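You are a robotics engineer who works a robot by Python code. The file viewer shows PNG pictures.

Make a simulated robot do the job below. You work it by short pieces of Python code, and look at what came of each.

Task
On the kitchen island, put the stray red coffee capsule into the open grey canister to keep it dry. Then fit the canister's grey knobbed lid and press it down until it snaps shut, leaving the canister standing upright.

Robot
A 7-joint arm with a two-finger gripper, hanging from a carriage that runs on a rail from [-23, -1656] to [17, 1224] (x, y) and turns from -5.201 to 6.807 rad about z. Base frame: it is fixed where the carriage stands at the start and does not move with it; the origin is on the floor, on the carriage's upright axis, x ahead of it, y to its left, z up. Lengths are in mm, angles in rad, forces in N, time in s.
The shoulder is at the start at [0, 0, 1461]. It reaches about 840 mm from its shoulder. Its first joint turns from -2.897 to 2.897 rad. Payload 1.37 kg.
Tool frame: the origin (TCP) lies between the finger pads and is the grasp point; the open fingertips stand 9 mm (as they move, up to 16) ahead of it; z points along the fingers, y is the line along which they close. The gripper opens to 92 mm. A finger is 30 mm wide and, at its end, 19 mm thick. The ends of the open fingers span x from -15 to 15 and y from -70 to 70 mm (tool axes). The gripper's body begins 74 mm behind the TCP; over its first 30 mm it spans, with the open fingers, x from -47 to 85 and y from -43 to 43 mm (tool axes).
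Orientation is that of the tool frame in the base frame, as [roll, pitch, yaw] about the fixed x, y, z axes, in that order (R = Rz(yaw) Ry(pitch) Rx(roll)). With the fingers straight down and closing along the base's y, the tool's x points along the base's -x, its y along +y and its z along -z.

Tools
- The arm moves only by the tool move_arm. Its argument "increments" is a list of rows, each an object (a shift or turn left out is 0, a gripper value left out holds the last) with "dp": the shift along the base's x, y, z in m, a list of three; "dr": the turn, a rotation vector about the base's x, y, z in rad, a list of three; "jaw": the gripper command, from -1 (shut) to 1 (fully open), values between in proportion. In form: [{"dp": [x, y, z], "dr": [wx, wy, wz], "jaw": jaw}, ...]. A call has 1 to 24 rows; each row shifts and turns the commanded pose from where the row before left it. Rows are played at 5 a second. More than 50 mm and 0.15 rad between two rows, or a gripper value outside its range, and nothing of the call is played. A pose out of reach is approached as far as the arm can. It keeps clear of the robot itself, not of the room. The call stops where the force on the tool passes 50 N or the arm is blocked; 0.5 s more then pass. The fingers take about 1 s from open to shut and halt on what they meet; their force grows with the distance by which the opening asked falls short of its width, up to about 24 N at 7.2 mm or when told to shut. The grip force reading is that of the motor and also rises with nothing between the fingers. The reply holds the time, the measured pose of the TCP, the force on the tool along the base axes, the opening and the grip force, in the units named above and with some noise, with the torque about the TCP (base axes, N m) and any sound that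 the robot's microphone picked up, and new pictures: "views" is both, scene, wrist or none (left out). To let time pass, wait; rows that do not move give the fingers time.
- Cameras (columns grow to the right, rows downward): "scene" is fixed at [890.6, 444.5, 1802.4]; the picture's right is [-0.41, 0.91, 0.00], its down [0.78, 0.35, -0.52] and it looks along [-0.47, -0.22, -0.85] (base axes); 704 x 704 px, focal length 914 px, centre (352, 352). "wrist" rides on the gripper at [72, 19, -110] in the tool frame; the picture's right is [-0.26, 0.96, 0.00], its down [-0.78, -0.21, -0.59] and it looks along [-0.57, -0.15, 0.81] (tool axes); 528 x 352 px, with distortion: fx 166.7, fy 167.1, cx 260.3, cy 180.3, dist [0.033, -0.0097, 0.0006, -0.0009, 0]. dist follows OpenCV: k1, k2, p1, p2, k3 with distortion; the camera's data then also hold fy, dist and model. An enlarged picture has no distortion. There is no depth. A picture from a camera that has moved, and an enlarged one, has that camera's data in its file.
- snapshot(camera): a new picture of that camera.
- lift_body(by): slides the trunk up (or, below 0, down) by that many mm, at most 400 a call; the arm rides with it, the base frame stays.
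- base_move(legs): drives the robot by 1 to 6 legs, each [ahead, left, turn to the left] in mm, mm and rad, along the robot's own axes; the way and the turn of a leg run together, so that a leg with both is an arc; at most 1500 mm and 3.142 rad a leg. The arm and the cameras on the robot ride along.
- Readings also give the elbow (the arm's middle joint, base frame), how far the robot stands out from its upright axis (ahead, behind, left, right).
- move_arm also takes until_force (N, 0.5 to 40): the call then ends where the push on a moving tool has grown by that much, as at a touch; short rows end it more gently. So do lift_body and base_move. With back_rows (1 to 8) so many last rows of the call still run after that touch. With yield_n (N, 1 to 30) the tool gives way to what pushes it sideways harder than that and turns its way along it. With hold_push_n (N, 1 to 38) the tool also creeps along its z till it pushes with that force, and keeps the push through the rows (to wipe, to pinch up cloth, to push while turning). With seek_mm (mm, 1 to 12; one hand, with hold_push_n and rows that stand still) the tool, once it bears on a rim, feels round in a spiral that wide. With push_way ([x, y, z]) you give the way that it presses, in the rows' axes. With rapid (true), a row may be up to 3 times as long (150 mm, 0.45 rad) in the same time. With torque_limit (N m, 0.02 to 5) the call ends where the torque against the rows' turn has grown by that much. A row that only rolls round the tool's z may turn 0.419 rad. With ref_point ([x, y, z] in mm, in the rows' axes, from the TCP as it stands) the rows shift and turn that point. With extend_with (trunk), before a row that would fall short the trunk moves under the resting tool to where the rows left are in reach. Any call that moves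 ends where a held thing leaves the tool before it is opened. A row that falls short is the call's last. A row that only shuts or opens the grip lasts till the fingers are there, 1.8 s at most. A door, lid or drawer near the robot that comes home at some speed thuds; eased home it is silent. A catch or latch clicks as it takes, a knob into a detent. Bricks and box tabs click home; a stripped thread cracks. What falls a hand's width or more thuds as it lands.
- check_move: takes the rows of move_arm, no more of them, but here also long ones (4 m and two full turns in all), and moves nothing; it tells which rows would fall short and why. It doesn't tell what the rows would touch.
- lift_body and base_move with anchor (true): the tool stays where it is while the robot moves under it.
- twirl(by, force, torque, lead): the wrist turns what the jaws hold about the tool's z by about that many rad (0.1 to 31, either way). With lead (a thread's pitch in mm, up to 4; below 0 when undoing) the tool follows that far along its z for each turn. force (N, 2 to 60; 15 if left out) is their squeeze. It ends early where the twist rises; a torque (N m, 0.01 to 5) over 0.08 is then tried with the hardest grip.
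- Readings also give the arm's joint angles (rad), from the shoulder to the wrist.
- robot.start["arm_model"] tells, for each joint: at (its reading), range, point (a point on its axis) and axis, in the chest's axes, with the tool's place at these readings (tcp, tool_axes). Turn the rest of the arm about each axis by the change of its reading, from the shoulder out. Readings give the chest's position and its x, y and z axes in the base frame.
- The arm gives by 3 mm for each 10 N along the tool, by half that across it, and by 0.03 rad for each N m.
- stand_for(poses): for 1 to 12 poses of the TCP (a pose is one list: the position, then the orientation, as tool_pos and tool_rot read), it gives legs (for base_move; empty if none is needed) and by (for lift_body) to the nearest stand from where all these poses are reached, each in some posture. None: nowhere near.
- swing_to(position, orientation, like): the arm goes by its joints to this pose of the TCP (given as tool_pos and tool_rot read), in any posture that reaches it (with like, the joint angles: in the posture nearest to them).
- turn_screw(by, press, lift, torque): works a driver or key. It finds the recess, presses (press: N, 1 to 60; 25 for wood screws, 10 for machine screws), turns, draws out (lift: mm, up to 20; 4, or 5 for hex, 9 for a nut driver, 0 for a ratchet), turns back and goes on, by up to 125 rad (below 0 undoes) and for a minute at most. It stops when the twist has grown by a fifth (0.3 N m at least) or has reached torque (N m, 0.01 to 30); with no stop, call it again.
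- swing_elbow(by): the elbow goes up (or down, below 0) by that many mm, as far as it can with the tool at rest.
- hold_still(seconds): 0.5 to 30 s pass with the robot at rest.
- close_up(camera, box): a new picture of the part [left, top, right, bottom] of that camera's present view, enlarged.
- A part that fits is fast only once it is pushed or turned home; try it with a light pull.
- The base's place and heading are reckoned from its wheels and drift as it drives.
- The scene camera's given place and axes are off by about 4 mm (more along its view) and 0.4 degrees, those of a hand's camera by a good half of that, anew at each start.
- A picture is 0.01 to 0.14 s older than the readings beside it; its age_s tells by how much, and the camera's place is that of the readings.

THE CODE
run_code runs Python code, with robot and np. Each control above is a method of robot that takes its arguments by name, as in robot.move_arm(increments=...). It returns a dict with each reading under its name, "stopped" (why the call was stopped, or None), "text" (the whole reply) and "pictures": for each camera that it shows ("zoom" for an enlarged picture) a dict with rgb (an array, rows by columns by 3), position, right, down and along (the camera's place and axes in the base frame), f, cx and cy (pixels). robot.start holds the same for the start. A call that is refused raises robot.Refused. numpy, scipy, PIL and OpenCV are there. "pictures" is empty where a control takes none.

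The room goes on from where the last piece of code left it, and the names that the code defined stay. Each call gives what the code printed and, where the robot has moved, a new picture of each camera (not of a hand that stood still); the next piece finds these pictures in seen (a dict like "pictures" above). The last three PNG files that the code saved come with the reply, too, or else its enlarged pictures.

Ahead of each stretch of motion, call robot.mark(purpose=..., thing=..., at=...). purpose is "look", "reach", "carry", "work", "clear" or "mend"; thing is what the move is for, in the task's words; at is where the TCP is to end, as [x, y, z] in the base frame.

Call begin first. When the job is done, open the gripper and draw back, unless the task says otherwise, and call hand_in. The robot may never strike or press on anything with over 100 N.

Request:
begin()

```text
The code runs in /workdir/runs/start0.
clock: 0.0
tool_pos: [365.0, -80.6, 1000.5]
tool_rot: [-3.141, 0.001, 3.139]
contact_force: [-0.4, 0.4, -0.4]
torque: [-0.03, -0.02, 0.02]
finger_gap: 91.5
finger_force: 0.1
joint angles: [0.058, -0.047, 0.407, 1.508, 0.0, -1.868, -0.058]
elbow: [79.8, -4.7, 1170.3]
trunk travel left (down, up): [-660.0, 0.0]
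robot x, y, heading: [-1.4, 3.7, 0.002]
stands out: [412.0, 94.0, 127.0, 153.0]
chest position: [0.4, -0.4, 1461.3]
chest axes: [[1.0, 0.0, 0.0], [0.0, 1.0, 0.0], [0.0, 0.0, 1.0]]
at 0 s; pictures: scene, wrist
```

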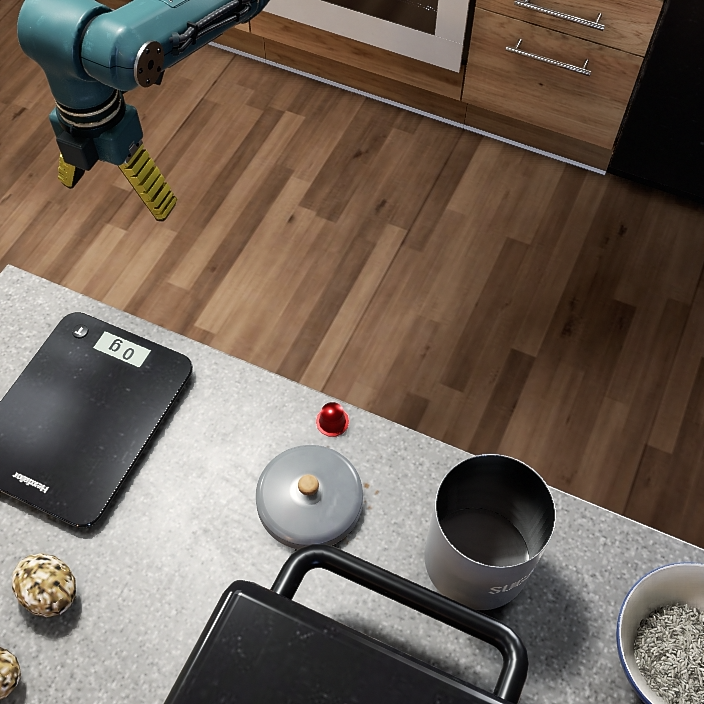

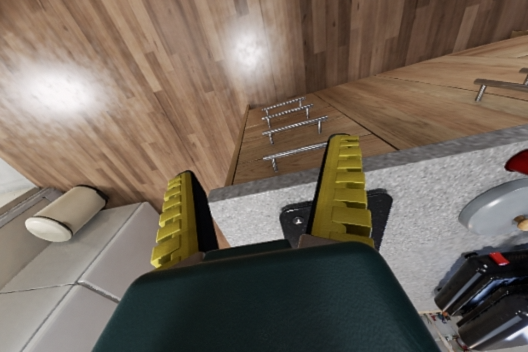

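```python
print(robot.start.keys())
print(robot.start['text'])
print(robot.start['arm_model'])
for k,p in robot.start['pictures'].items():
    print(k,{a:b for a,b in p.items() if a!='rgb'})
z1=robot.close_up(camera='scene',box=[240,385,420,565])
z2=robot.close_up(camera='scene',box=[400,440,590,630])
z3=robot.close_up(camera='wrist',box=[400,120,528,280])
for z in (z1,z2,z3):
    print({a:b for a,b in z['pictures']['zoom'].items() if a!='rgb'}, z['pictures']['zoom']['rgb'].shape)
```

```text
dict_keys(['stopped', 'text', 'clock', 'tool_pos', 'tool_rot', 'contact_force', 'torque', 'finger_gap', 'finger_force', 'joint angles', 'elbow', 'trunk travel left (down, up)', 'robot x, y, heading', 'stands out', 'chest position', 'chest axes', 'pictures', 'arm_model'])
clock: 0.0
tool_pos: [365.0, -80.6, 1000.5]
tool_rot: [-3.141, 0.001, 3.139]
contact_force: [-0.4, 0.4, -0.4]
torque: [-0.03, -0.02, 0.02]
finger_gap: 91.5
finger_force: 0.1
joint angles: [0.058, -0.047, 0.407, 1.508, 0.0, -1.868, -0.058]
elbow: [79.8, -4.7, 1170.3]
trunk travel left (down, up): [-660.0, 0.0]
robot x, y, heading: [-1.4, 3.7, 0.002]
stands out: [412.0, 94.0, 127.0, 153.0]
chest position: [0.4, -0.4, 1461.3]
chest axes: [[1.0, 0.0, 0.0], [0.0, 1.0, 0.0], [0.0, 0.0, 1.0]]
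{'at': [0.05829, -0.04782, 0.40719, 1.50727, -0.00017, -1.8668, -0.05829], 'range': [[-2.86234, 2.86234], [-1.15192, 2.16421], [-0.45379, 1.65806], [0.03491, 2.56563], [-2.86234, 2.86234], [-2.00713, 2.00713], [-3.00197, 3.00197]], 'point': [[0.0, 0.0, 98.3], [0.0, 0.0, 0.0], [-7.4, 0.4, -155.7], [80.1, -4.7, -289.3], [179.3, -10.5, -295.6], [364.9, -81.8, -237.9], [364.9, -81.8, -307.9]], 'axis': [[0.0, 0.0, -1.0], [-0.0583, -0.9983, 0.0], [-0.0583, -0.9983, 0.0], [-0.0583, -0.9983, 0.0], [0.9549, -0.0557, 0.2916], [-0.0583, -0.9983, 0.0001], [-0.0001, -0.0001, -1.0]], 'slides': [False, False, False, False, False, False, False], 'tcp': [364.9, -81.8, -460.9], 'tool_axes': [[-1.0, 0.0001, 0.0001], [0.0001, 1.0, -0.0001], [-0.0001, -0.0001, -1.0]]}
scene {'position': array([ 890.6,  444.5, 1802.4]), 'right': array([-0.4133,  0.9106,  0.    ]), 'down': array([ 0.7775,  0.3529, -0.5205]), 'along': array([-0.474 , -0.2151, -0.8539]), 'f': 914.3, 'cx': 352.0, 'cy': 352.0, 'age_s': 0.053}
wrist {'position': array([ 294.5,  -62.2, 1111.6]), 'right': array([0.2614, 0.9652, 0.0011]), 'down': array([ 0.7798, -0.2118,  0.5892]), 'along': array([ 0.5688, -0.1532, -0.808 ]), 'f': 166.7, 'cx': 260.3, 'cy': 180.3, 'fy': 167.1, 'dist': array([ 0.033 , -0.0097,  0.0006, -0.0009,  0.    ]), 'model': 'radial', 'age_s': 0.031}
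{'position': array([ 890.6,  444.5, 1802.4]), 'right': array([-0.4133,  0.9106,  0.    ]), 'down': array([ 0.7775,  0.3529, -0.5205]), 'along': array([-0.474 , -0.2151, -0.8539]), 'f': 3576.1, 'cx': 438.0, 'cy': -129.1, 'age_s': 0.053} (704, 704, 3)
{'position': array([ 890.6,  444.5, 1802.4]), 'right': array([-0.4133,  0.9106,  0.    ]), 'down': array([ 0.7775,  0.3529, -0.5205]), 'along': array([-0.474 , -0.2151, -0.8539]), 'f': 3387.8, 'cx': -177.9, 'cy': -326.1, 'age_s': 0.053} (704, 704, 3)
{'position': array([ 294.5,  -62.2, 1111.6]), 'right': array([0.2614, 0.9652, 0.0011]), 'down': array([ 0.7798, -0.2118,  0.5892]), 'along': array([ 0.5688, -0.1532, -0.808 ]), 'f': 375.2, 'cx': -97.6, 'cy': 133.6, 'age_s': 0.031} (354, 528, 3)
at 0 s; pictures: 002_zoom.png, 003_zoom.png, 004_zoom.png
```

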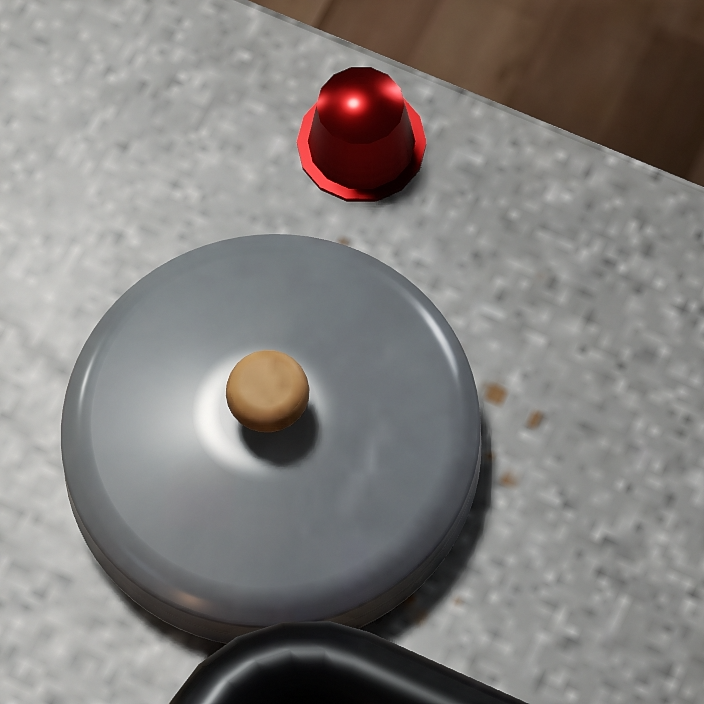

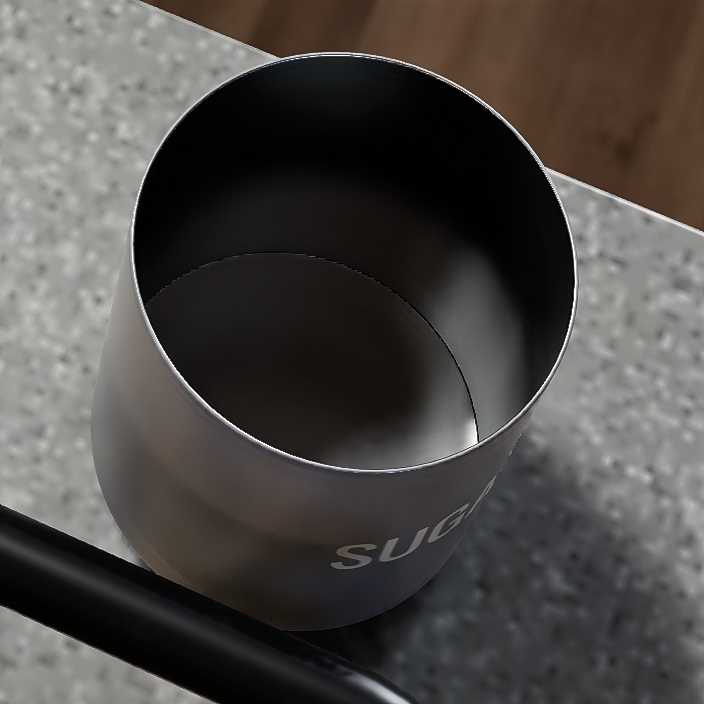

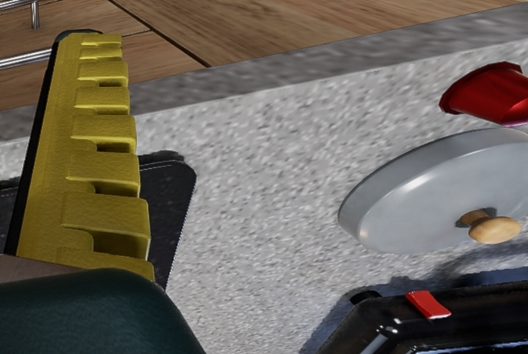

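```python
import cv2
from PIL import Image
from scipy.spatial.transform import Rotation as Rot
from scipy.optimize import least_squares
def ray(p,u,v):
    if 'dist' in p and p.get('dist') is not None:
        K=np.array([[p['f'],0,p['cx']],[0,p.get('fy',p['f']),p['cy']],[0,0,1.]])
        x,y=cv2.undistortPointsIter(np.array([[[u,v]]],float),K,np.array(p['dist']),None,None,(3,100,1e-9))[0,0]
    else:
        x=(u-p['cx'])/p['f'];y=(v-p['cy'])/p['f']
    d=np.array(p['right'])*x+np.array(p['down'])*y+np.array(p['along'])
    return np.array(p['position'],float),d/np.linalg.norm(d)
def onz(p,u,v,z):
    o,d=ray(p,u,v);return o+d*(z-o[2])/d[2]
def proj(p,P):
    P=np.atleast_2d(P)-np.array(p['position'])
    x=P@np.array(p['right']);y=P@np.array(p['down']);z=P@np.array(p['along'])
    x=x/z;y=y/z
    if 'dist' in p and p.get('dist') is not None:
        k1,k2,p1,p2,k3=p['dist'];r=x*x+y*y;s=1+k1*r+k2*r*r+k3*r**3
        x,y=x*s+2*p1*x*y+p2*(r+2*x*x),y*s+p1*(r+2*y*y)+2*p2*x*y
    return np.stack([p['f']*x+p['cx'],p.get('fy',p['f'])*y+p['cy']],1)
def tri(rs):
    A=np.zeros((3,3));b=np.zeros(3)
    for o,d in rs:
        M=np.eye(3)-np.outer(d,d);A+=M;b+=M@o
    X=np.linalg.solve(A,b)
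    return X,[round(float(np.linalg.norm(np.cross(X-o,d))),1) for o,d in rs]
Z1,Z2,Z3=[z['pictures']['zoom'] for z in (z1,z2,z3)]
S0=robot.start['pictures']['scene'];W0=robot.start['pictures']['wrist']
print('knob',tri([ray(Z1,267,390),ray(Z3,495,229)]))
z4=robot.close_up(camera='wrist',box=[190,150,400,290]);Z4=z4['pictures']['zoom']
z5=robot.close_up(camera='scene',box=[0,250,200,450]);Z5=z5['pictures']['zoom']
z6=robot.close_up(camera='scene',box=[200,380,524,704]);Z6=z6['pictures']['zoom']
```

```text
knob (array([578.75737103, 255.0914963 , 953.47156545]), [0.1, 0.1])
at 0 s; pictures: 005_zoom.png, 006_zoom.png, 007_zoom.png
```

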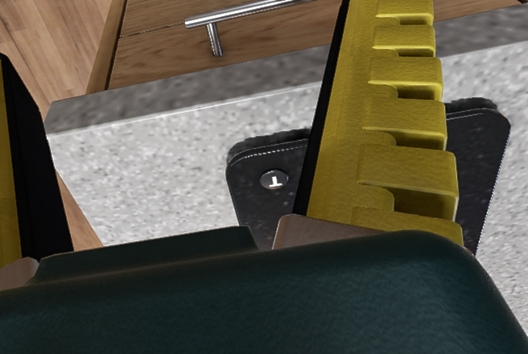

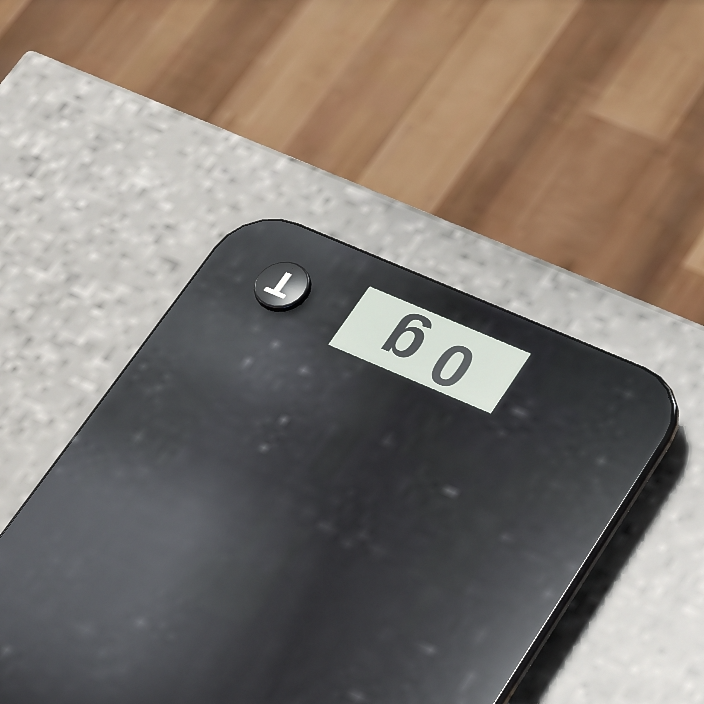

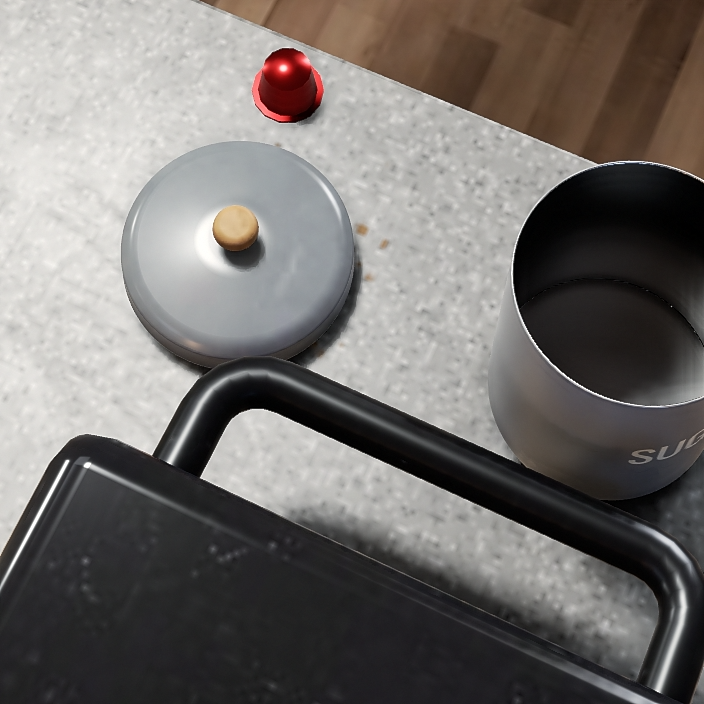

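```python
print('T',tri([ray(Z5,282,285),ray(Z4,274,182)]))
print('corner',tri([ray(Z5,30,50),ray(Z4,47,135)]))
# edge lines
for zc in (900,905,910,915,920):
    print(zc,[onz(Z5,100,79,zc).round(1),onz(Z1,704,188,zc).round(1),onz(Z2,704,233,zc).round(1)],[onz(Z4,100,126,zc).round(1),onz(Z3,200,99,zc).round(1),onz(Z3,500,43,zc).round(1)])
def fitc(p,pts,z):
    P=np.array([onz(p,u,v,z)[:2] for u,v in pts])
    r=least_squares(lambda c:np.linalg.norm(P-c[:2],axis=1)-c[2],[*P.mean(0),30])
    return r.x.round(1),np.abs(r.fun).max().round(2)
rim=[(335,52),(131,240),(578,285),(375,473),(200,105),(500,113),(200,398),(520,422)]
cap=[(297,143),(426,145),(360,202),(326,193),(399,190),(304,118),(419,116)]
lid=[(61,428),(277,234),(481,425),(120,295),(420,285)]
for z in (905,910,915): print('cap',z,fitc(Z1,cap,z))
for z in (915,920,925,930): print('lid',z,fitc(Z1,lid,z))
for z in (1020,1030,1040,1050,1060): print('rim',z,fitc(Z2,rim,z))
bot=[(146,303),(200,265),(265,252),(350,271),(420,322),(460,375),(478,435)]
for z in (905,910,915): print('bot',z,fitc(Z2,bot,z))
```

```text
T (array([511.19679465, -60.49341962, 937.48188688]), [2.3, 2.3])
corner (array([ 457.95662405, -199.38857851,  914.99033373]), [6.9, 6.9])
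900 [array([ 449.4, -189.5,  900. ]), array([453.7, 328.1, 900. ]), array([455.4, 521.5, 900. ])] [array([ 468.3, -163. ,  900. ]), array([467.5,  93. , 900. ]), array([472.3, 258. , 900. ])]
905 [array([ 451.8, -185.9,  905. ]), array([456.1, 328.8, 905. ]), array([457.8, 521.1, 905. ])] [array([ 464.2, -160.7,  905. ]), array([463.4,  89.3, 905. ]), array([468.1, 250.4, 905. ])]
910 [array([ 454.3, -182.4,  910. ]), array([458.5, 329.4, 910. ]), array([460.2, 520.6, 910. ])] [array([ 460.1, -158.3,  910. ]), array([459.3,  85.7, 910. ]), array([463.9, 242.9, 910. ])]
915 [array([ 456.7, -178.9,  915. ]), array([460.9, 330.1, 915. ]), array([462.6, 520.2, 915. ])] [array([ 456. , -155.9,  915. ]), array([455.2,  82. , 915. ]), array([459.7, 235.3, 915. ])]
920 [array([ 459.1, -175.4,  920. ]), array([463.3, 330.7, 920. ]), array([465. , 519.8, 920. ])] [array([ 451.9, -153.5,  920. ]), array([451.1,  78.3, 920. ]), array([455.5, 227.7, 920. ])]
cap 905 (array([482.9, 235.9,  18.2]), np.float64(0.16))
cap 910 (array([485.2, 237.1,  18.1]), np.float64(0.16))
cap 915 (array([487.5, 238.2,  18. ]), np.float64(0.16))
lid 915 (array([572.7, 251.7,  55.8]), np.float64(0.42))
lid 920 (array([574.5, 252.7,  55.5]), np.float64(0.42))
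lid 925 (array([576.3, 253.8,  55.2]), np.float64(0.41))
lid 930 (array([578.1, 254.9,  54.9]), np.float64(0.41))
rim 1020 (array([554.2, 435.5,  54.5]), np.float64(0.62))
rim 1030 (array([558.5, 435.6,  53.8]), np.float64(0.61))
rim 1040 (array([562.8, 435.7,  53.1]), np.float64(0.6))
rim 1050 (array([567.1, 435.8,  52.4]), np.float64(0.59))
rim 1060 (array([571.4, 435.9,  51.7]), np.float64(0.58))
bot 905 (array([562.4, 433.6,  52.9]), np.float64(0.81))
bot 910 (array([564.3, 433.7,  52.6]), np.float64(0.81))
bot 915 (array([566.1, 433.8,  52.3]), np.float64(0.81))
at 0 s; pictures: none, as the robot has not moved
```

```python
dn=[np.pi,0,np.pi]
poses=[[486,237,930]+dn,[486,237,1090]+dn,[566,435,1100]+dn,[566,435,985]+dn,[578,255,952]+dn,[578,255,1110]+dn]
r=robot.stand_for(poses=poses);print(r['text'])
z7=robot.close_up(camera='scene',box=[30,70,200,240]);Z7=z7['pictures']['zoom']
z8=robot.close_up(camera='wrist',box=[448,140,528,240]);Z8=z8['pictures']['zoom']
z9=robot.close_up(camera='wrist',box=[400,230,528,352]);Z9=z9['pictures']['zoom']
```

```text
legs: [[4.3, 310.4, 0.0]]
by: -200.0
at 0 s; pictures: scene, wrist, 009_zoom.png, 010_zoom.png, 011_zoom.png
```

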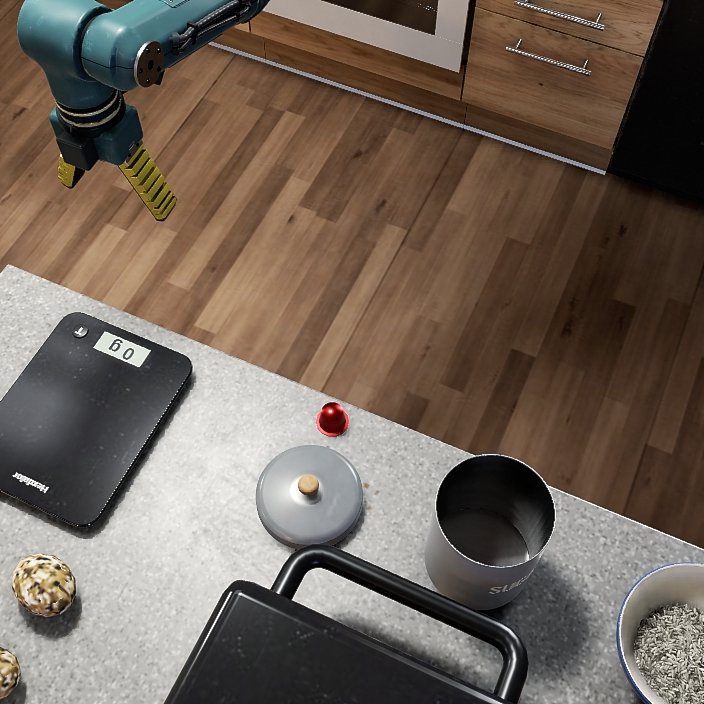

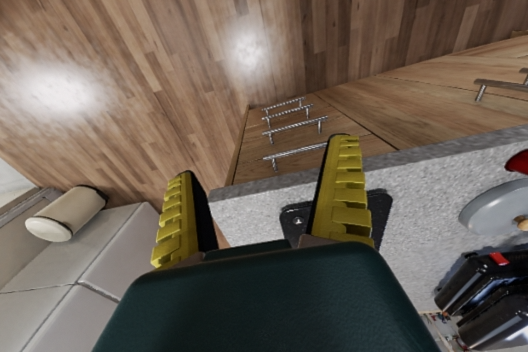

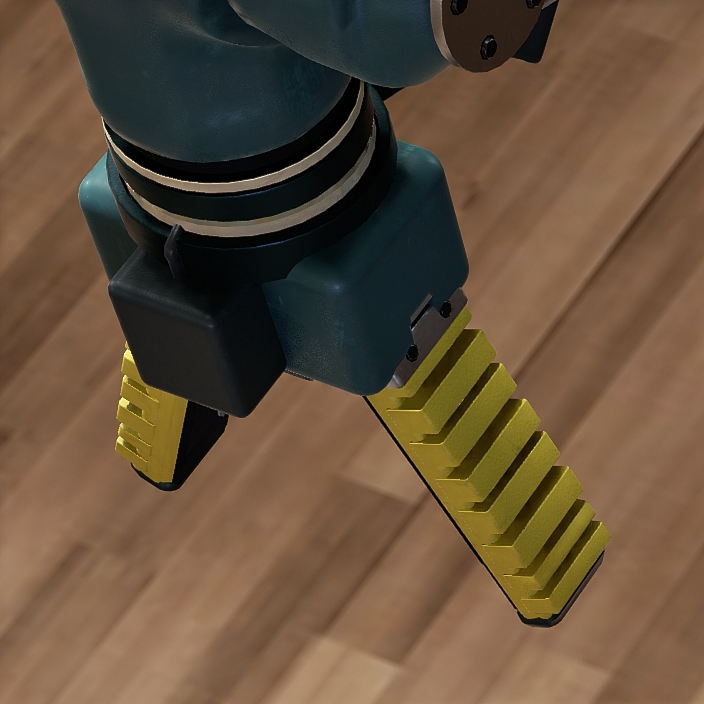

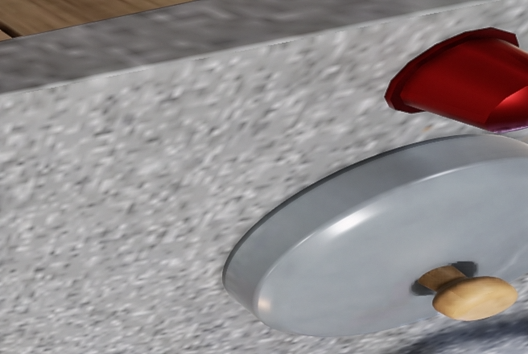

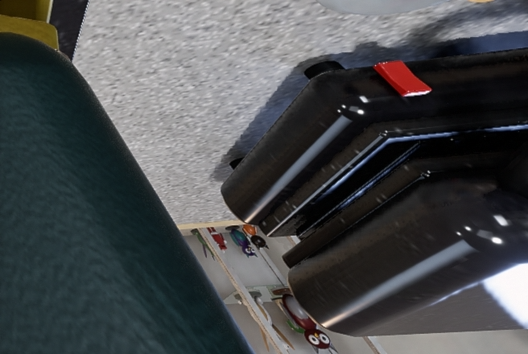

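```python
robot.mark(purpose='reach',thing='red coffee capsule',at=[486,237,932])
r=robot.base_move(legs=[[4.4,320,0]]);print(r['text'])
W1=robot.snapshot(camera='wrist')['pictures']['wrist']
```

```text
clock: 2.0
tool_pos: [369.0, 242.7, 999.5]
tool_rot: [-3.141, 0.001, 3.139]
contact_force: [-0.9, 0.9, 1.0]
torque: [-0.08, 0.01, 0.04]
finger_gap: 91.5
finger_force: 0.0
joint angles: [0.058, -0.047, 0.407, 1.508, -0.002, -1.868, -0.058]
elbow: [82.1, 320.0, 1172.1]
trunk travel left (down, up): [-660.0, 0.0]
robot x, y, heading: [2.2, 324.5, 0.0]
stands out: [412.0, 94.0, 127.0, 152.0]
chest position: [3.6, 325.2, 1461.7]
chest axes: [[1.0, 0.0, -0.0001], [0.0, 1.0, 0.0008], [0.0001, -0.0008, 1.0]]
at 2 s; pictures: scene, wrist
```

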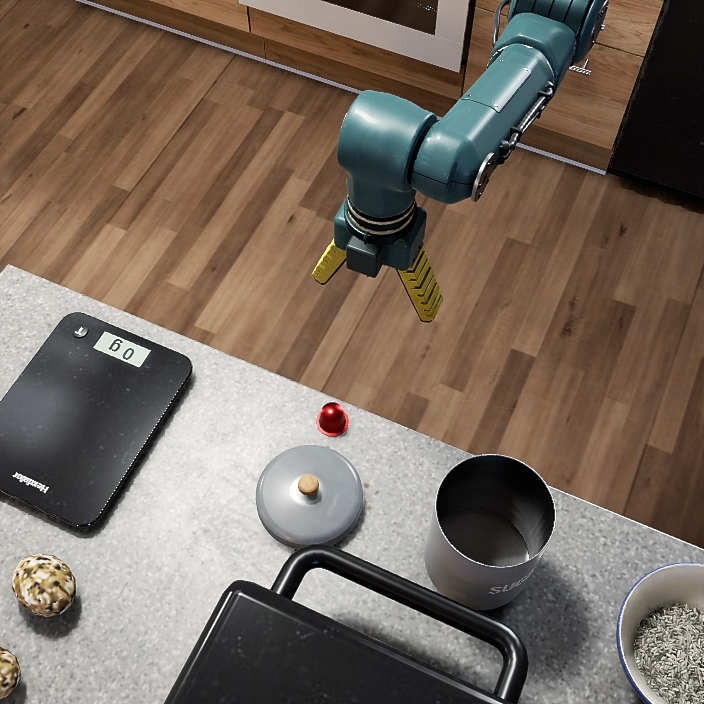

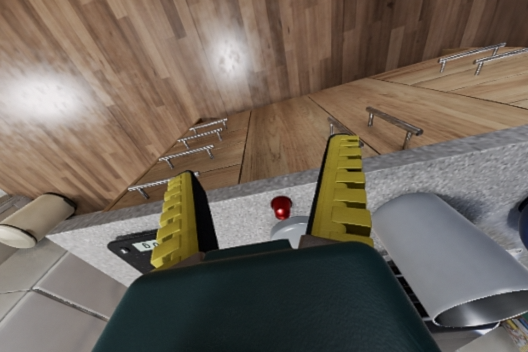

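```python
def zoom(c,box): return robot.close_up(camera=c,box=box)['pictures']['zoom']
A1=zoom('wrist',[240,182,330,242])
A2=zoom('wrist',[355,180,528,345])
A3=zoom('scene',[295,180,455,340])
Image.fromarray(A1['rgb']).resize((A1['rgb'].shape[1]*2,A1['rgb'].shape[0]*2),Image.LANCZOS).save('a1.png')
Image.fromarray(A2['rgb']).resize((A2['rgb'].shape[1]*2,A2['rgb'].shape[0]*2),Image.LANCZOS).save('a2.png')
Image.fromarray(A3['rgb']).save('a3.png')
for p in (A1,A2,A3): print({a:b for a,b in p.items() if a!='rgb'},p['rgb'].shape)
```

```text
{'position': array([ 298.9,  261.7, 1111.1]), 'right': array([ 0.263 ,  0.9648, -0.0017]), 'down': array([ 0.7798, -0.2116,  0.5892]), 'along': array([ 0.5681, -0.1562, -0.808 ]), 'f': 981.7, 'cx': 119.2, 'cy': -8.1, 'age_s': 0.037} (354, 528, 3)
{'position': array([ 298.9,  261.7, 1111.1]), 'right': array([ 0.263 ,  0.9648, -0.0017]), 'down': array([ 0.7798, -0.2116,  0.5892]), 'along': array([ 0.5681, -0.1562, -0.808 ]), 'f': 355.6, 'cx': -65.1, 'cy': 0.9, 'age_s': 0.037} (354, 528, 3)
{'position': array([ 890.6,  444.5, 1802.4]), 'right': array([-0.4133,  0.9106,  0.    ]), 'down': array([ 0.7775,  0.3529, -0.5205]), 'along': array([-0.474 , -0.2151, -0.8539]), 'f': 4023.1, 'cx': 250.8, 'cy': 756.8, 'age_s': 0.06} (704, 704, 3)
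at 2 s; pictures: a1.png, a2.png, a3.png
```

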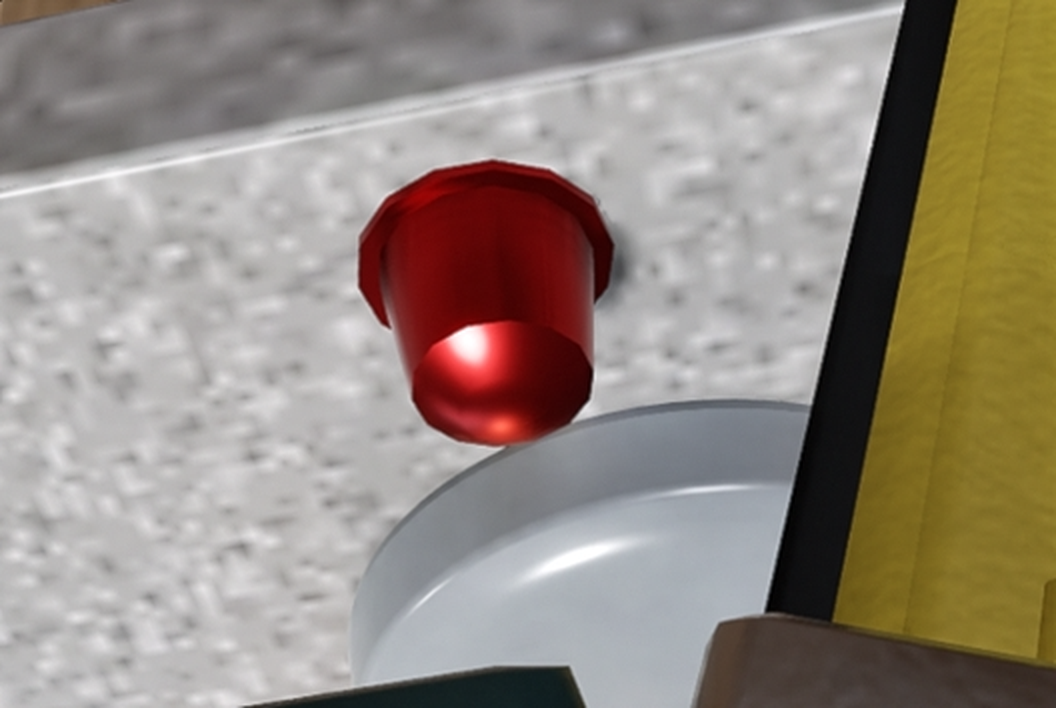

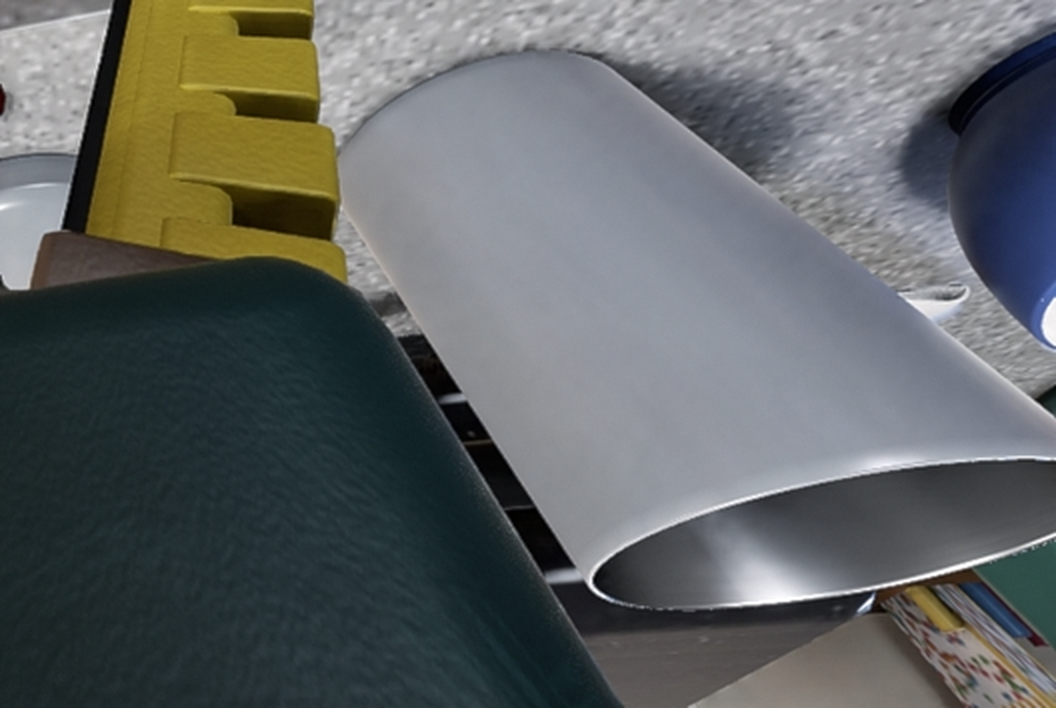

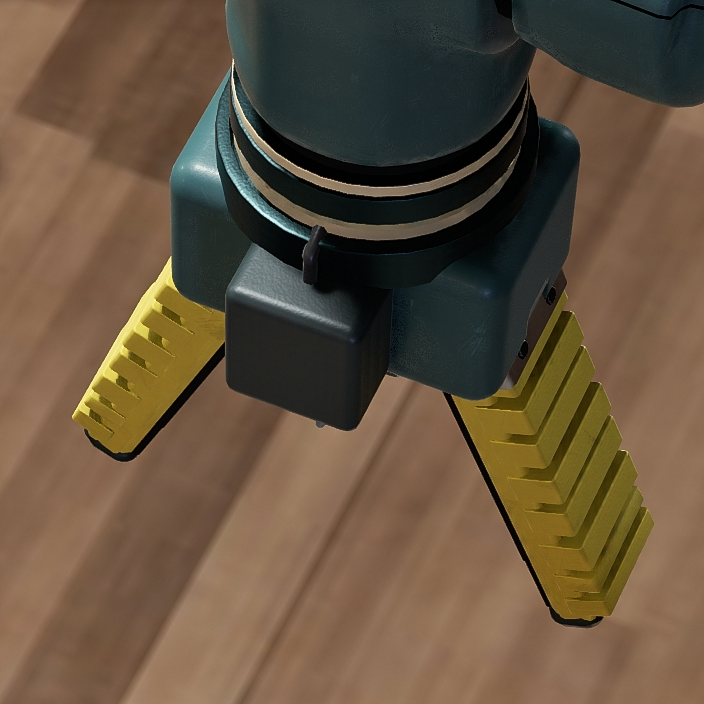

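```python
def half(pts,k=2): return [(u/k,v/k) for u,v in pts]
capw=half([(359,285),(360,241),(387,197),(435,169),(492,160),(549,170),(594,200),(614,245),(608,285),(381,322)])
captw=half([(412,386),(428,350),(464,327),(511,320),(555,328),(584,350),(593,380),(578,412),(418,415)])
capts=[(317,105),(325,127),(347,142),(378,141),(398,125),(404,104),(395,82),(327,83)]
rimw=half([(587,582),(620,549),(700,515),(800,484),(900,466),(1000,457),(1050,458),(1040,549),(950,576),(850,597),(750,608),(650,609),(605,600)])
botw=half([(345,147),(380,110),(430,78),(490,55),(540,50),(590,56)])
lidw=half([(353,610),(380,545),(440,487),(500,451),(600,415),(700,401),(800,406)])
for z in (906,909,912,915):
    print('cap',z,fitc(A1,capw,z),fitc(Z1,cap,z))
for z in (932,936,940):
    print('captop',z,fitc(A1,captw,z),fitc(Z1,capts,z))
for z in (1040,1044,1046,1048,1050,1052):
    print('rim',z,fitc(A2,rimw,z),fitc(Z2,rim,z))
for z in (906,909,912,915):
    print('bot',z,fitc(A2,botw,z),'lid',fitc(A1,lidw,z))
print(proj(A3,[[369,242.7+46,990.5],[369,242.7-46,990.5],[384,242.7+46,990.5],[384,242.7-46,990.5],[384,242.7+70,999],[384,242.7-70,999],[354,242.7+70,999]]))
```

```text
cap 906 (array([499.8, 243.3,  18.8]), np.float64(0.43)) (array([483.4, 236.1,  18.2]), np.float64(0.16))
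cap 909 (array([496.9, 243.6,  18.5]), np.float64(0.43)) (array([484.7, 236.8,  18.1]), np.float64(0.16))
cap 912 (array([493.9, 243.8,  18.3]), np.float64(0.42)) (array([486.1, 237.5,  18. ]), np.float64(0.16))
cap 915 (array([491. , 244.1,  18. ]), np.float64(0.41)) (array([487.5, 238.2,  18. ]), np.float64(0.16))
captop 932 (array([497.3, 243.5,  12.1]), np.float64(0.26)) (array([484.8, 237.1,  11.8]), np.float64(0.2))
captop 936 (array([492.9, 243.9,  11.8]), np.float64(0.26)) (array([486.6, 238.1,  11.8]), np.float64(0.2))
captop 940 (array([488.5, 244.3,  11.5]), np.float64(0.25)) (array([488.5, 239. ,  11.7]), np.float64(0.2))
rim 1040 (array([600.7, 457.8,  58.8]), np.float64(1.34)) (array([562.8, 435.7,  53.1]), np.float64(0.6))
rim 1044 (array([583.7, 446.8,  55.5]), np.float64(1.26)) (array([564.6, 435.7,  52.8]), np.float64(0.6))
rim 1046 (array([575.2, 441.3,  53.8]), np.float64(1.23)) (array([565.4, 435.8,  52.7]), np.float64(0.6))
rim 1048 (array([566.7, 435.8,  52.2]), np.float64(1.19)) (array([566.3, 435.8,  52.5]), np.float64(0.59))
rim 1050 (array([558.2, 430.2,  50.5]), np.float64(1.15)) (array([567.1, 435.8,  52.4]), np.float64(0.59))
rim 1052 (array([549.7, 424.7,  48.9]), np.float64(1.11)) (array([568. , 435.8,  52.2]), np.float64(0.59))
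bot 906 (array([582.5, 446.4,  53.9]), np.float64(0.71)) lid (array([592.5, 258.9,  55.7]), np.float64(0.13))
bot 909 (array([578.4, 443.7,  53.1]), np.float64(0.7)) lid (array([588.2, 258.9,  54.8]), np.float64(0.13))
bot 912 (array([574.3, 441. ,  52.3]), np.float64(0.69)) lid (array([583.9, 259. ,  54. ]), np.float64(0.13))
bot 915 (array([570.1, 438.3,  51.5]), np.float64(0.68)) lid (array([579.6, 259. ,  53.2]), np.float64(0.12))
[[555.23115344 600.12789365]
 [210.03795222 471.81837742]
 [531.67527845 647.50032555]
 [184.46713004 517.31615495]
 [627.44362404 663.12867207]
 [ 95.02975744 464.12267169]
 [673.40784486 567.63500465]]
at 2 s; pictures: none, as the robot has not moved
```

```python
robot.mark(purpose='reach',thing='red coffee capsule',at=[494,244,932])
r=robot.lift_body(by=-200,anchor=True);print(r['text'])
last=r
RD=Rot.from_euler('xyz',dn)
def jaw_for(gap): return float(np.clip(gap/46.0-1,-1,1))
c=robot.check_move(increments=[{'dp':[0.125,0.001,-0.02]},{'dp':[0,0,-0.05]},{'dp':[0,0,0.16]},{'dp':[0.08,0.197,0.0]},{'dp':[0,0,-0.11]},{'dp':[0,0,0.13]},{'dp':[0.011,-0.182,0]},{'dp':[0,0,-0.162]}]);print(c['text'])
```

```text
clock: 4.7
tool_pos: [369.9, 241.3, 1000.9]
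tool_rot: [-3.141, 0.001, 3.139]
contact_force: [0.6, 0.1, -0.5]
torque: [-0.01, -0.02, -0.02]
finger_gap: 91.5
finger_force: 0.0
joint angles: [0.058, -0.033, 0.454, 1.585, 0.0, -2.005, -0.058]
elbow: [93.6, 314.5, 1134.3]
out of reach, approached as far as the arm can: row 1
trunk travel left (down, up): [-616.0, 44.0]
robot x, y, heading: [2.2, 324.5, 0.0]
stands out: [412.0, 94.0, 127.0, 153.0]
chest position: [5.5, 323.8, 1418.7]
chest axes: [[1.0, 0.0, 0.0], [0.0, 1.0, 0.0], [0.0, 0.0, 1.0]]
would fall short: row 5, 8 (row 5: the arm is stretched; short by 22.0 mm and 0.0 rad; the last pose is in reach with the trunk moved by -100.0 mm; with extend_with the robot looks for a place from which the rows are in reach)
at 5 s; pictures: scene, wrist
```

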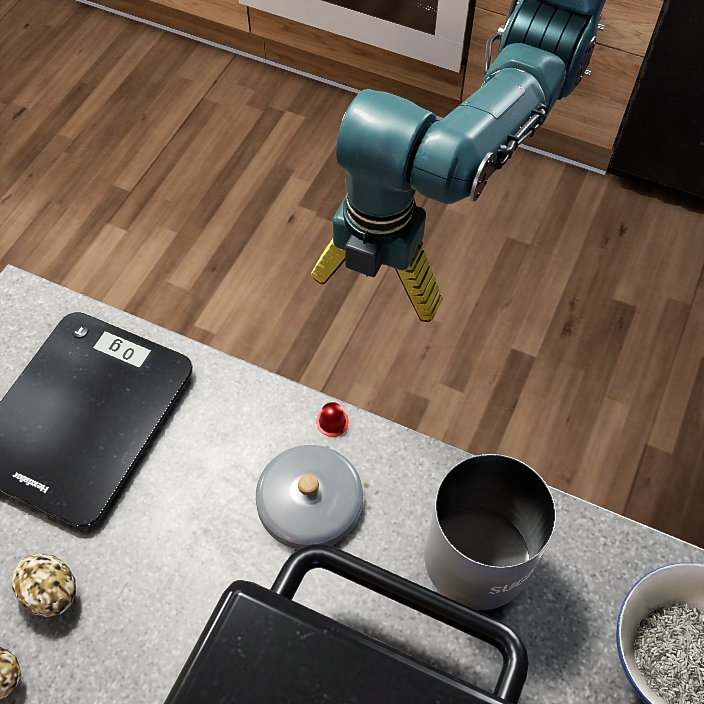

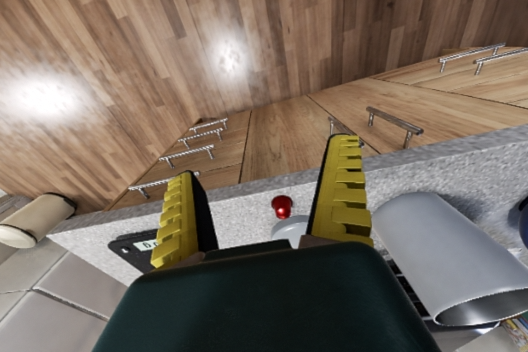

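```python
def rows_for(wps,n,jaw=None,start=None,R1=None,smooth=0):
    p0=np.array(last['tool_pos'] if start is None else start,float)
    P=np.vstack([p0]+[np.array(w,float) for w in wps])
    for _ in range(smooth):
        Q=[P[0]]
        for i in range(len(P)-1):
            if i>0: Q.append(.75*P[i]+.25*P[i+1])
            if i<len(P)-2: Q.append(.25*P[i]+.75*P[i+1])
        Q.append(P[-1]);P=np.array(Q)
    s=np.r_[0,np.cumsum(np.linalg.norm(np.diff(P,axis=0),axis=1))]
    t=np.linspace(0,1,n+1);e=0.35*t+0.65*(3*t**2-2*t**3)
    X=np.stack([np.interp(e*s[-1],s,P[:,k]) for k in range(3)],1)
    w=np.zeros(3) if R1 is None else (R1*Rot.from_euler('xyz',last['tool_rot']).inv()).as_rotvec()
    rows=[]
    for i in range(n):
        d={'dp':((X[i+1]-X[i])/1000).tolist(),'dr':(w*(e[i+1]-e[i])).tolist()}
        if jaw is not None: d['jaw']=jaw
        rows.append(d)
    return rows,X
def mv(rows,**k):
    global last
    last=robot.move_arm(increments=rows,**k);print(last['text']);return last
robot.mark(purpose='reach',thing='red coffee capsule',at=[494,244,932])
rows,X=rows_for([[470,243.5,995],[494,244,975]],6,jaw=jaw_for(52),R1=RD,smooth=2)
mv(rows)
B1=zoom('wrist',[200,110,340,204])
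B2=zoom('scene',[270,330,400,460])
def big(p,name,k=2): Image.fromarray(p['rgb']).resize((p['rgb'].shape[1]*k,p['rgb'].shape[0]*k),Image.LANCZOS).save(name)
big(B1,'b1.png');big(B2,'b2.png',1)
```

```text
clock: 6.4
tool_pos: [492.1, 243.1, 974.4]
tool_rot: [3.141, -0.003, 3.142]
contact_force: [0.0, -0.4, -0.1]
torque: [0.0, -0.01, 0.02]
finger_gap: 52.8
finger_force: 1.4
joint angles: [0.04, 0.459, 0.26, 1.021, 0.0, -1.745, -0.04]
elbow: [203.4, 314.1, 1183.7]
joints allow a turn about the tool's z of: [2.967, -2.967]
trunk travel left (down, up): [-616.0, 44.0]
robot x, y, heading: [2.2, 324.5, 0.0]
stands out: [535.0, 94.0, 127.0, 126.0]
chest position: [5.5, 323.8, 1418.7]
chest axes: [[1.0, 0.0, -0.0001], [0.0, 1.0, 0.0], [0.0001, 0.0, 1.0]]
at 6 s; pictures: scene, wrist, b1.png, b2.png
```

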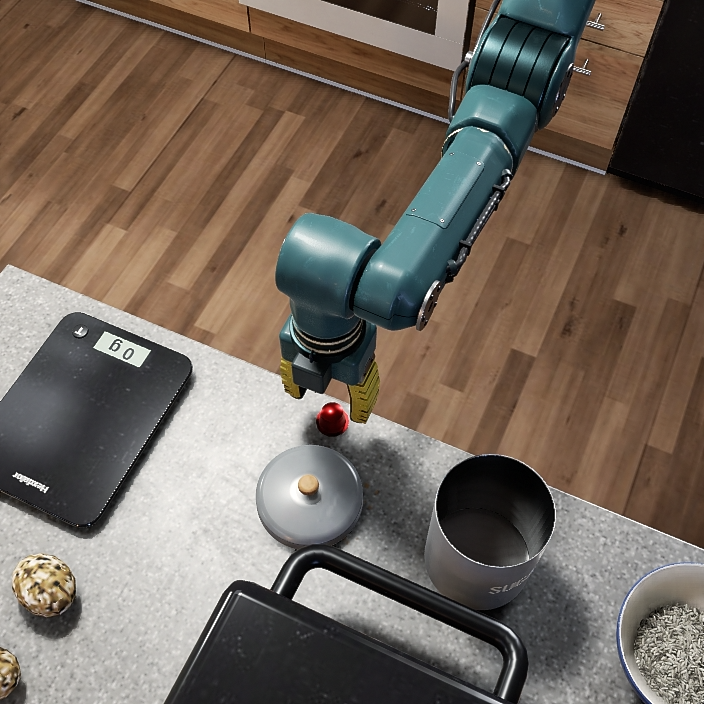

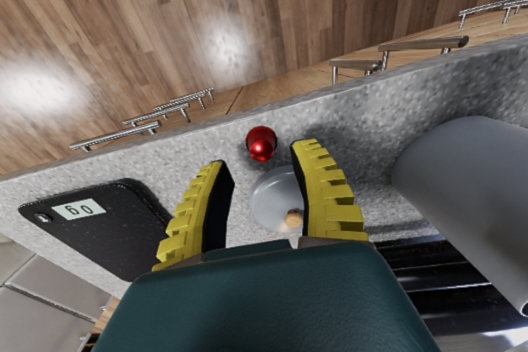

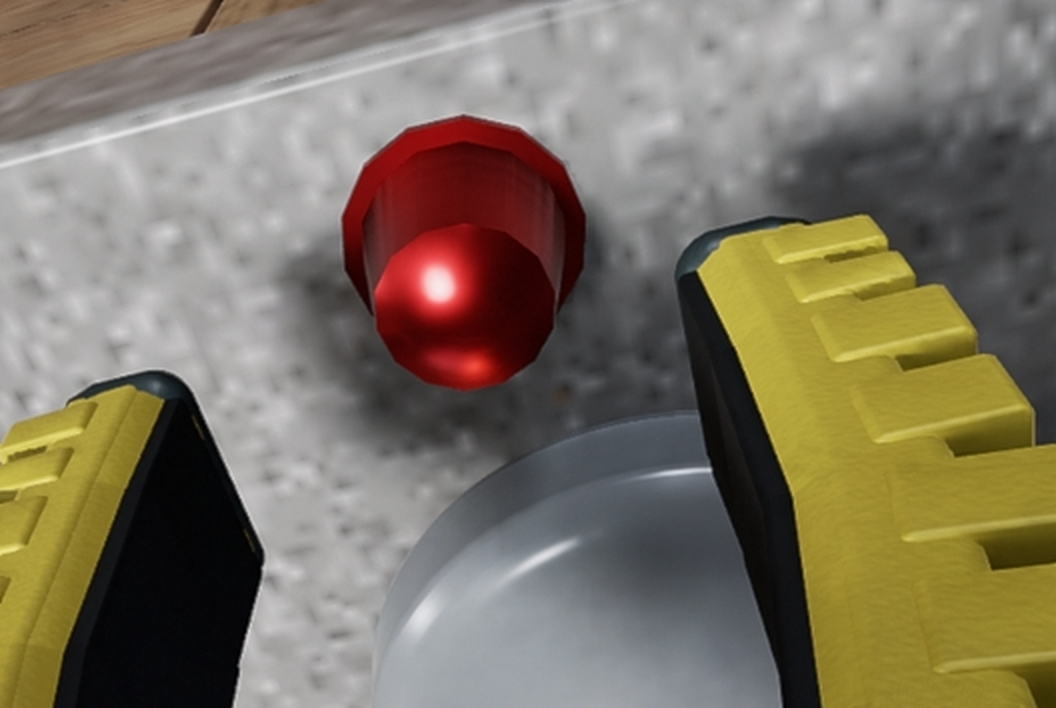

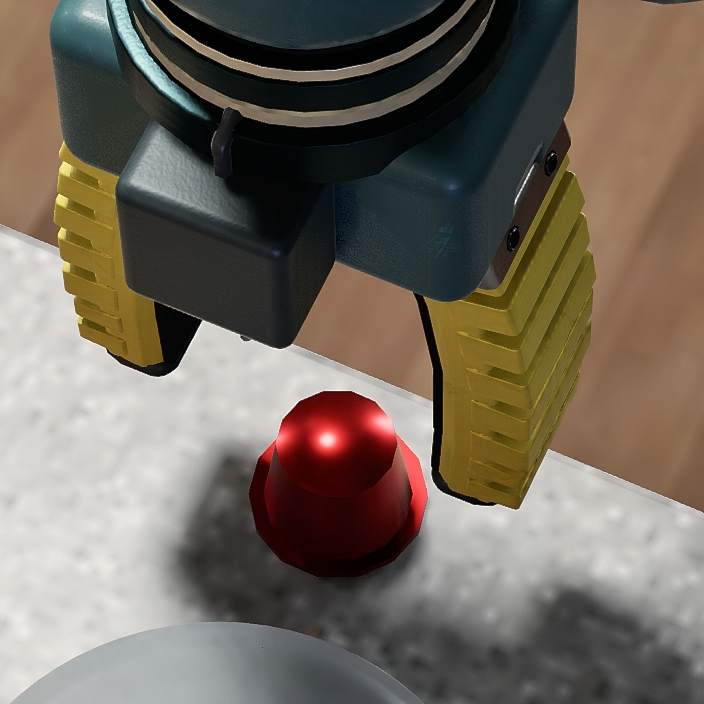

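```python
capw2=half([(345,267),(342,216),(364,166),(408,129),(464,115),(521,127),(565,165),(586,216),(581,267)])
captw2=half([(374,300),(389,262),(423,233),(466,223),(509,232),(541,262),(555,300),(551,335),(533,364),(466,390),(398,362)])
for z in (908,910,912,914):
    print('cap',z,fitc(A1,capw,z),fitc(B1,capw2,z))
for z in (932,934,936,938):
    print('captop',z,fitc(A1,captw,z),fitc(B1,captw2,z))
B3=zoom('wrist',[235,160,325,245]);big(B3,'b3.png')
B4=zoom('wrist',[375,105,528,330]);big(B4,'b4.png')
B5=zoom('wrist',[274,203,314,233]);big(B5,'b5.png')
```

```text
cap 908 (array([497.8, 243.5,  18.6]), np.float64(0.43)) (array([494.8, 244.9,  18.5]), np.float64(0.18))
cap 910 (array([495.9, 243.7,  18.5]), np.float64(0.42)) (array([494. , 245.1,  18.3]), np.float64(0.18))
cap 912 (array([493.9, 243.8,  18.3]), np.float64(0.42)) (array([493.2, 245.3,  18.1]), np.float64(0.18))
cap 914 (array([492. , 244. ,  18.1]), np.float64(0.42)) (array([492.3, 245.5,  17.9]), np.float64(0.18))
captop 932 (array([497.3, 243.5,  12.1]), np.float64(0.26)) (array([494.8, 245. ,  12.3]), np.float64(0.19))
captop 934 (array([495.1, 243.7,  11.9]), np.float64(0.26)) (array([493.9, 245.2,  12.1]), np.float64(0.19))
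captop 936 (array([492.9, 243.9,  11.8]), np.float64(0.26)) (array([492.9, 245.4,  12. ]), np.float64(0.19))
captop 938 (array([490.7, 244.1,  11.7]), np.float64(0.25)) (array([492. , 245.7,  11.8]), np.float64(0.18))
at 6 s; pictures: b3.png, b4.png, b5.png
```

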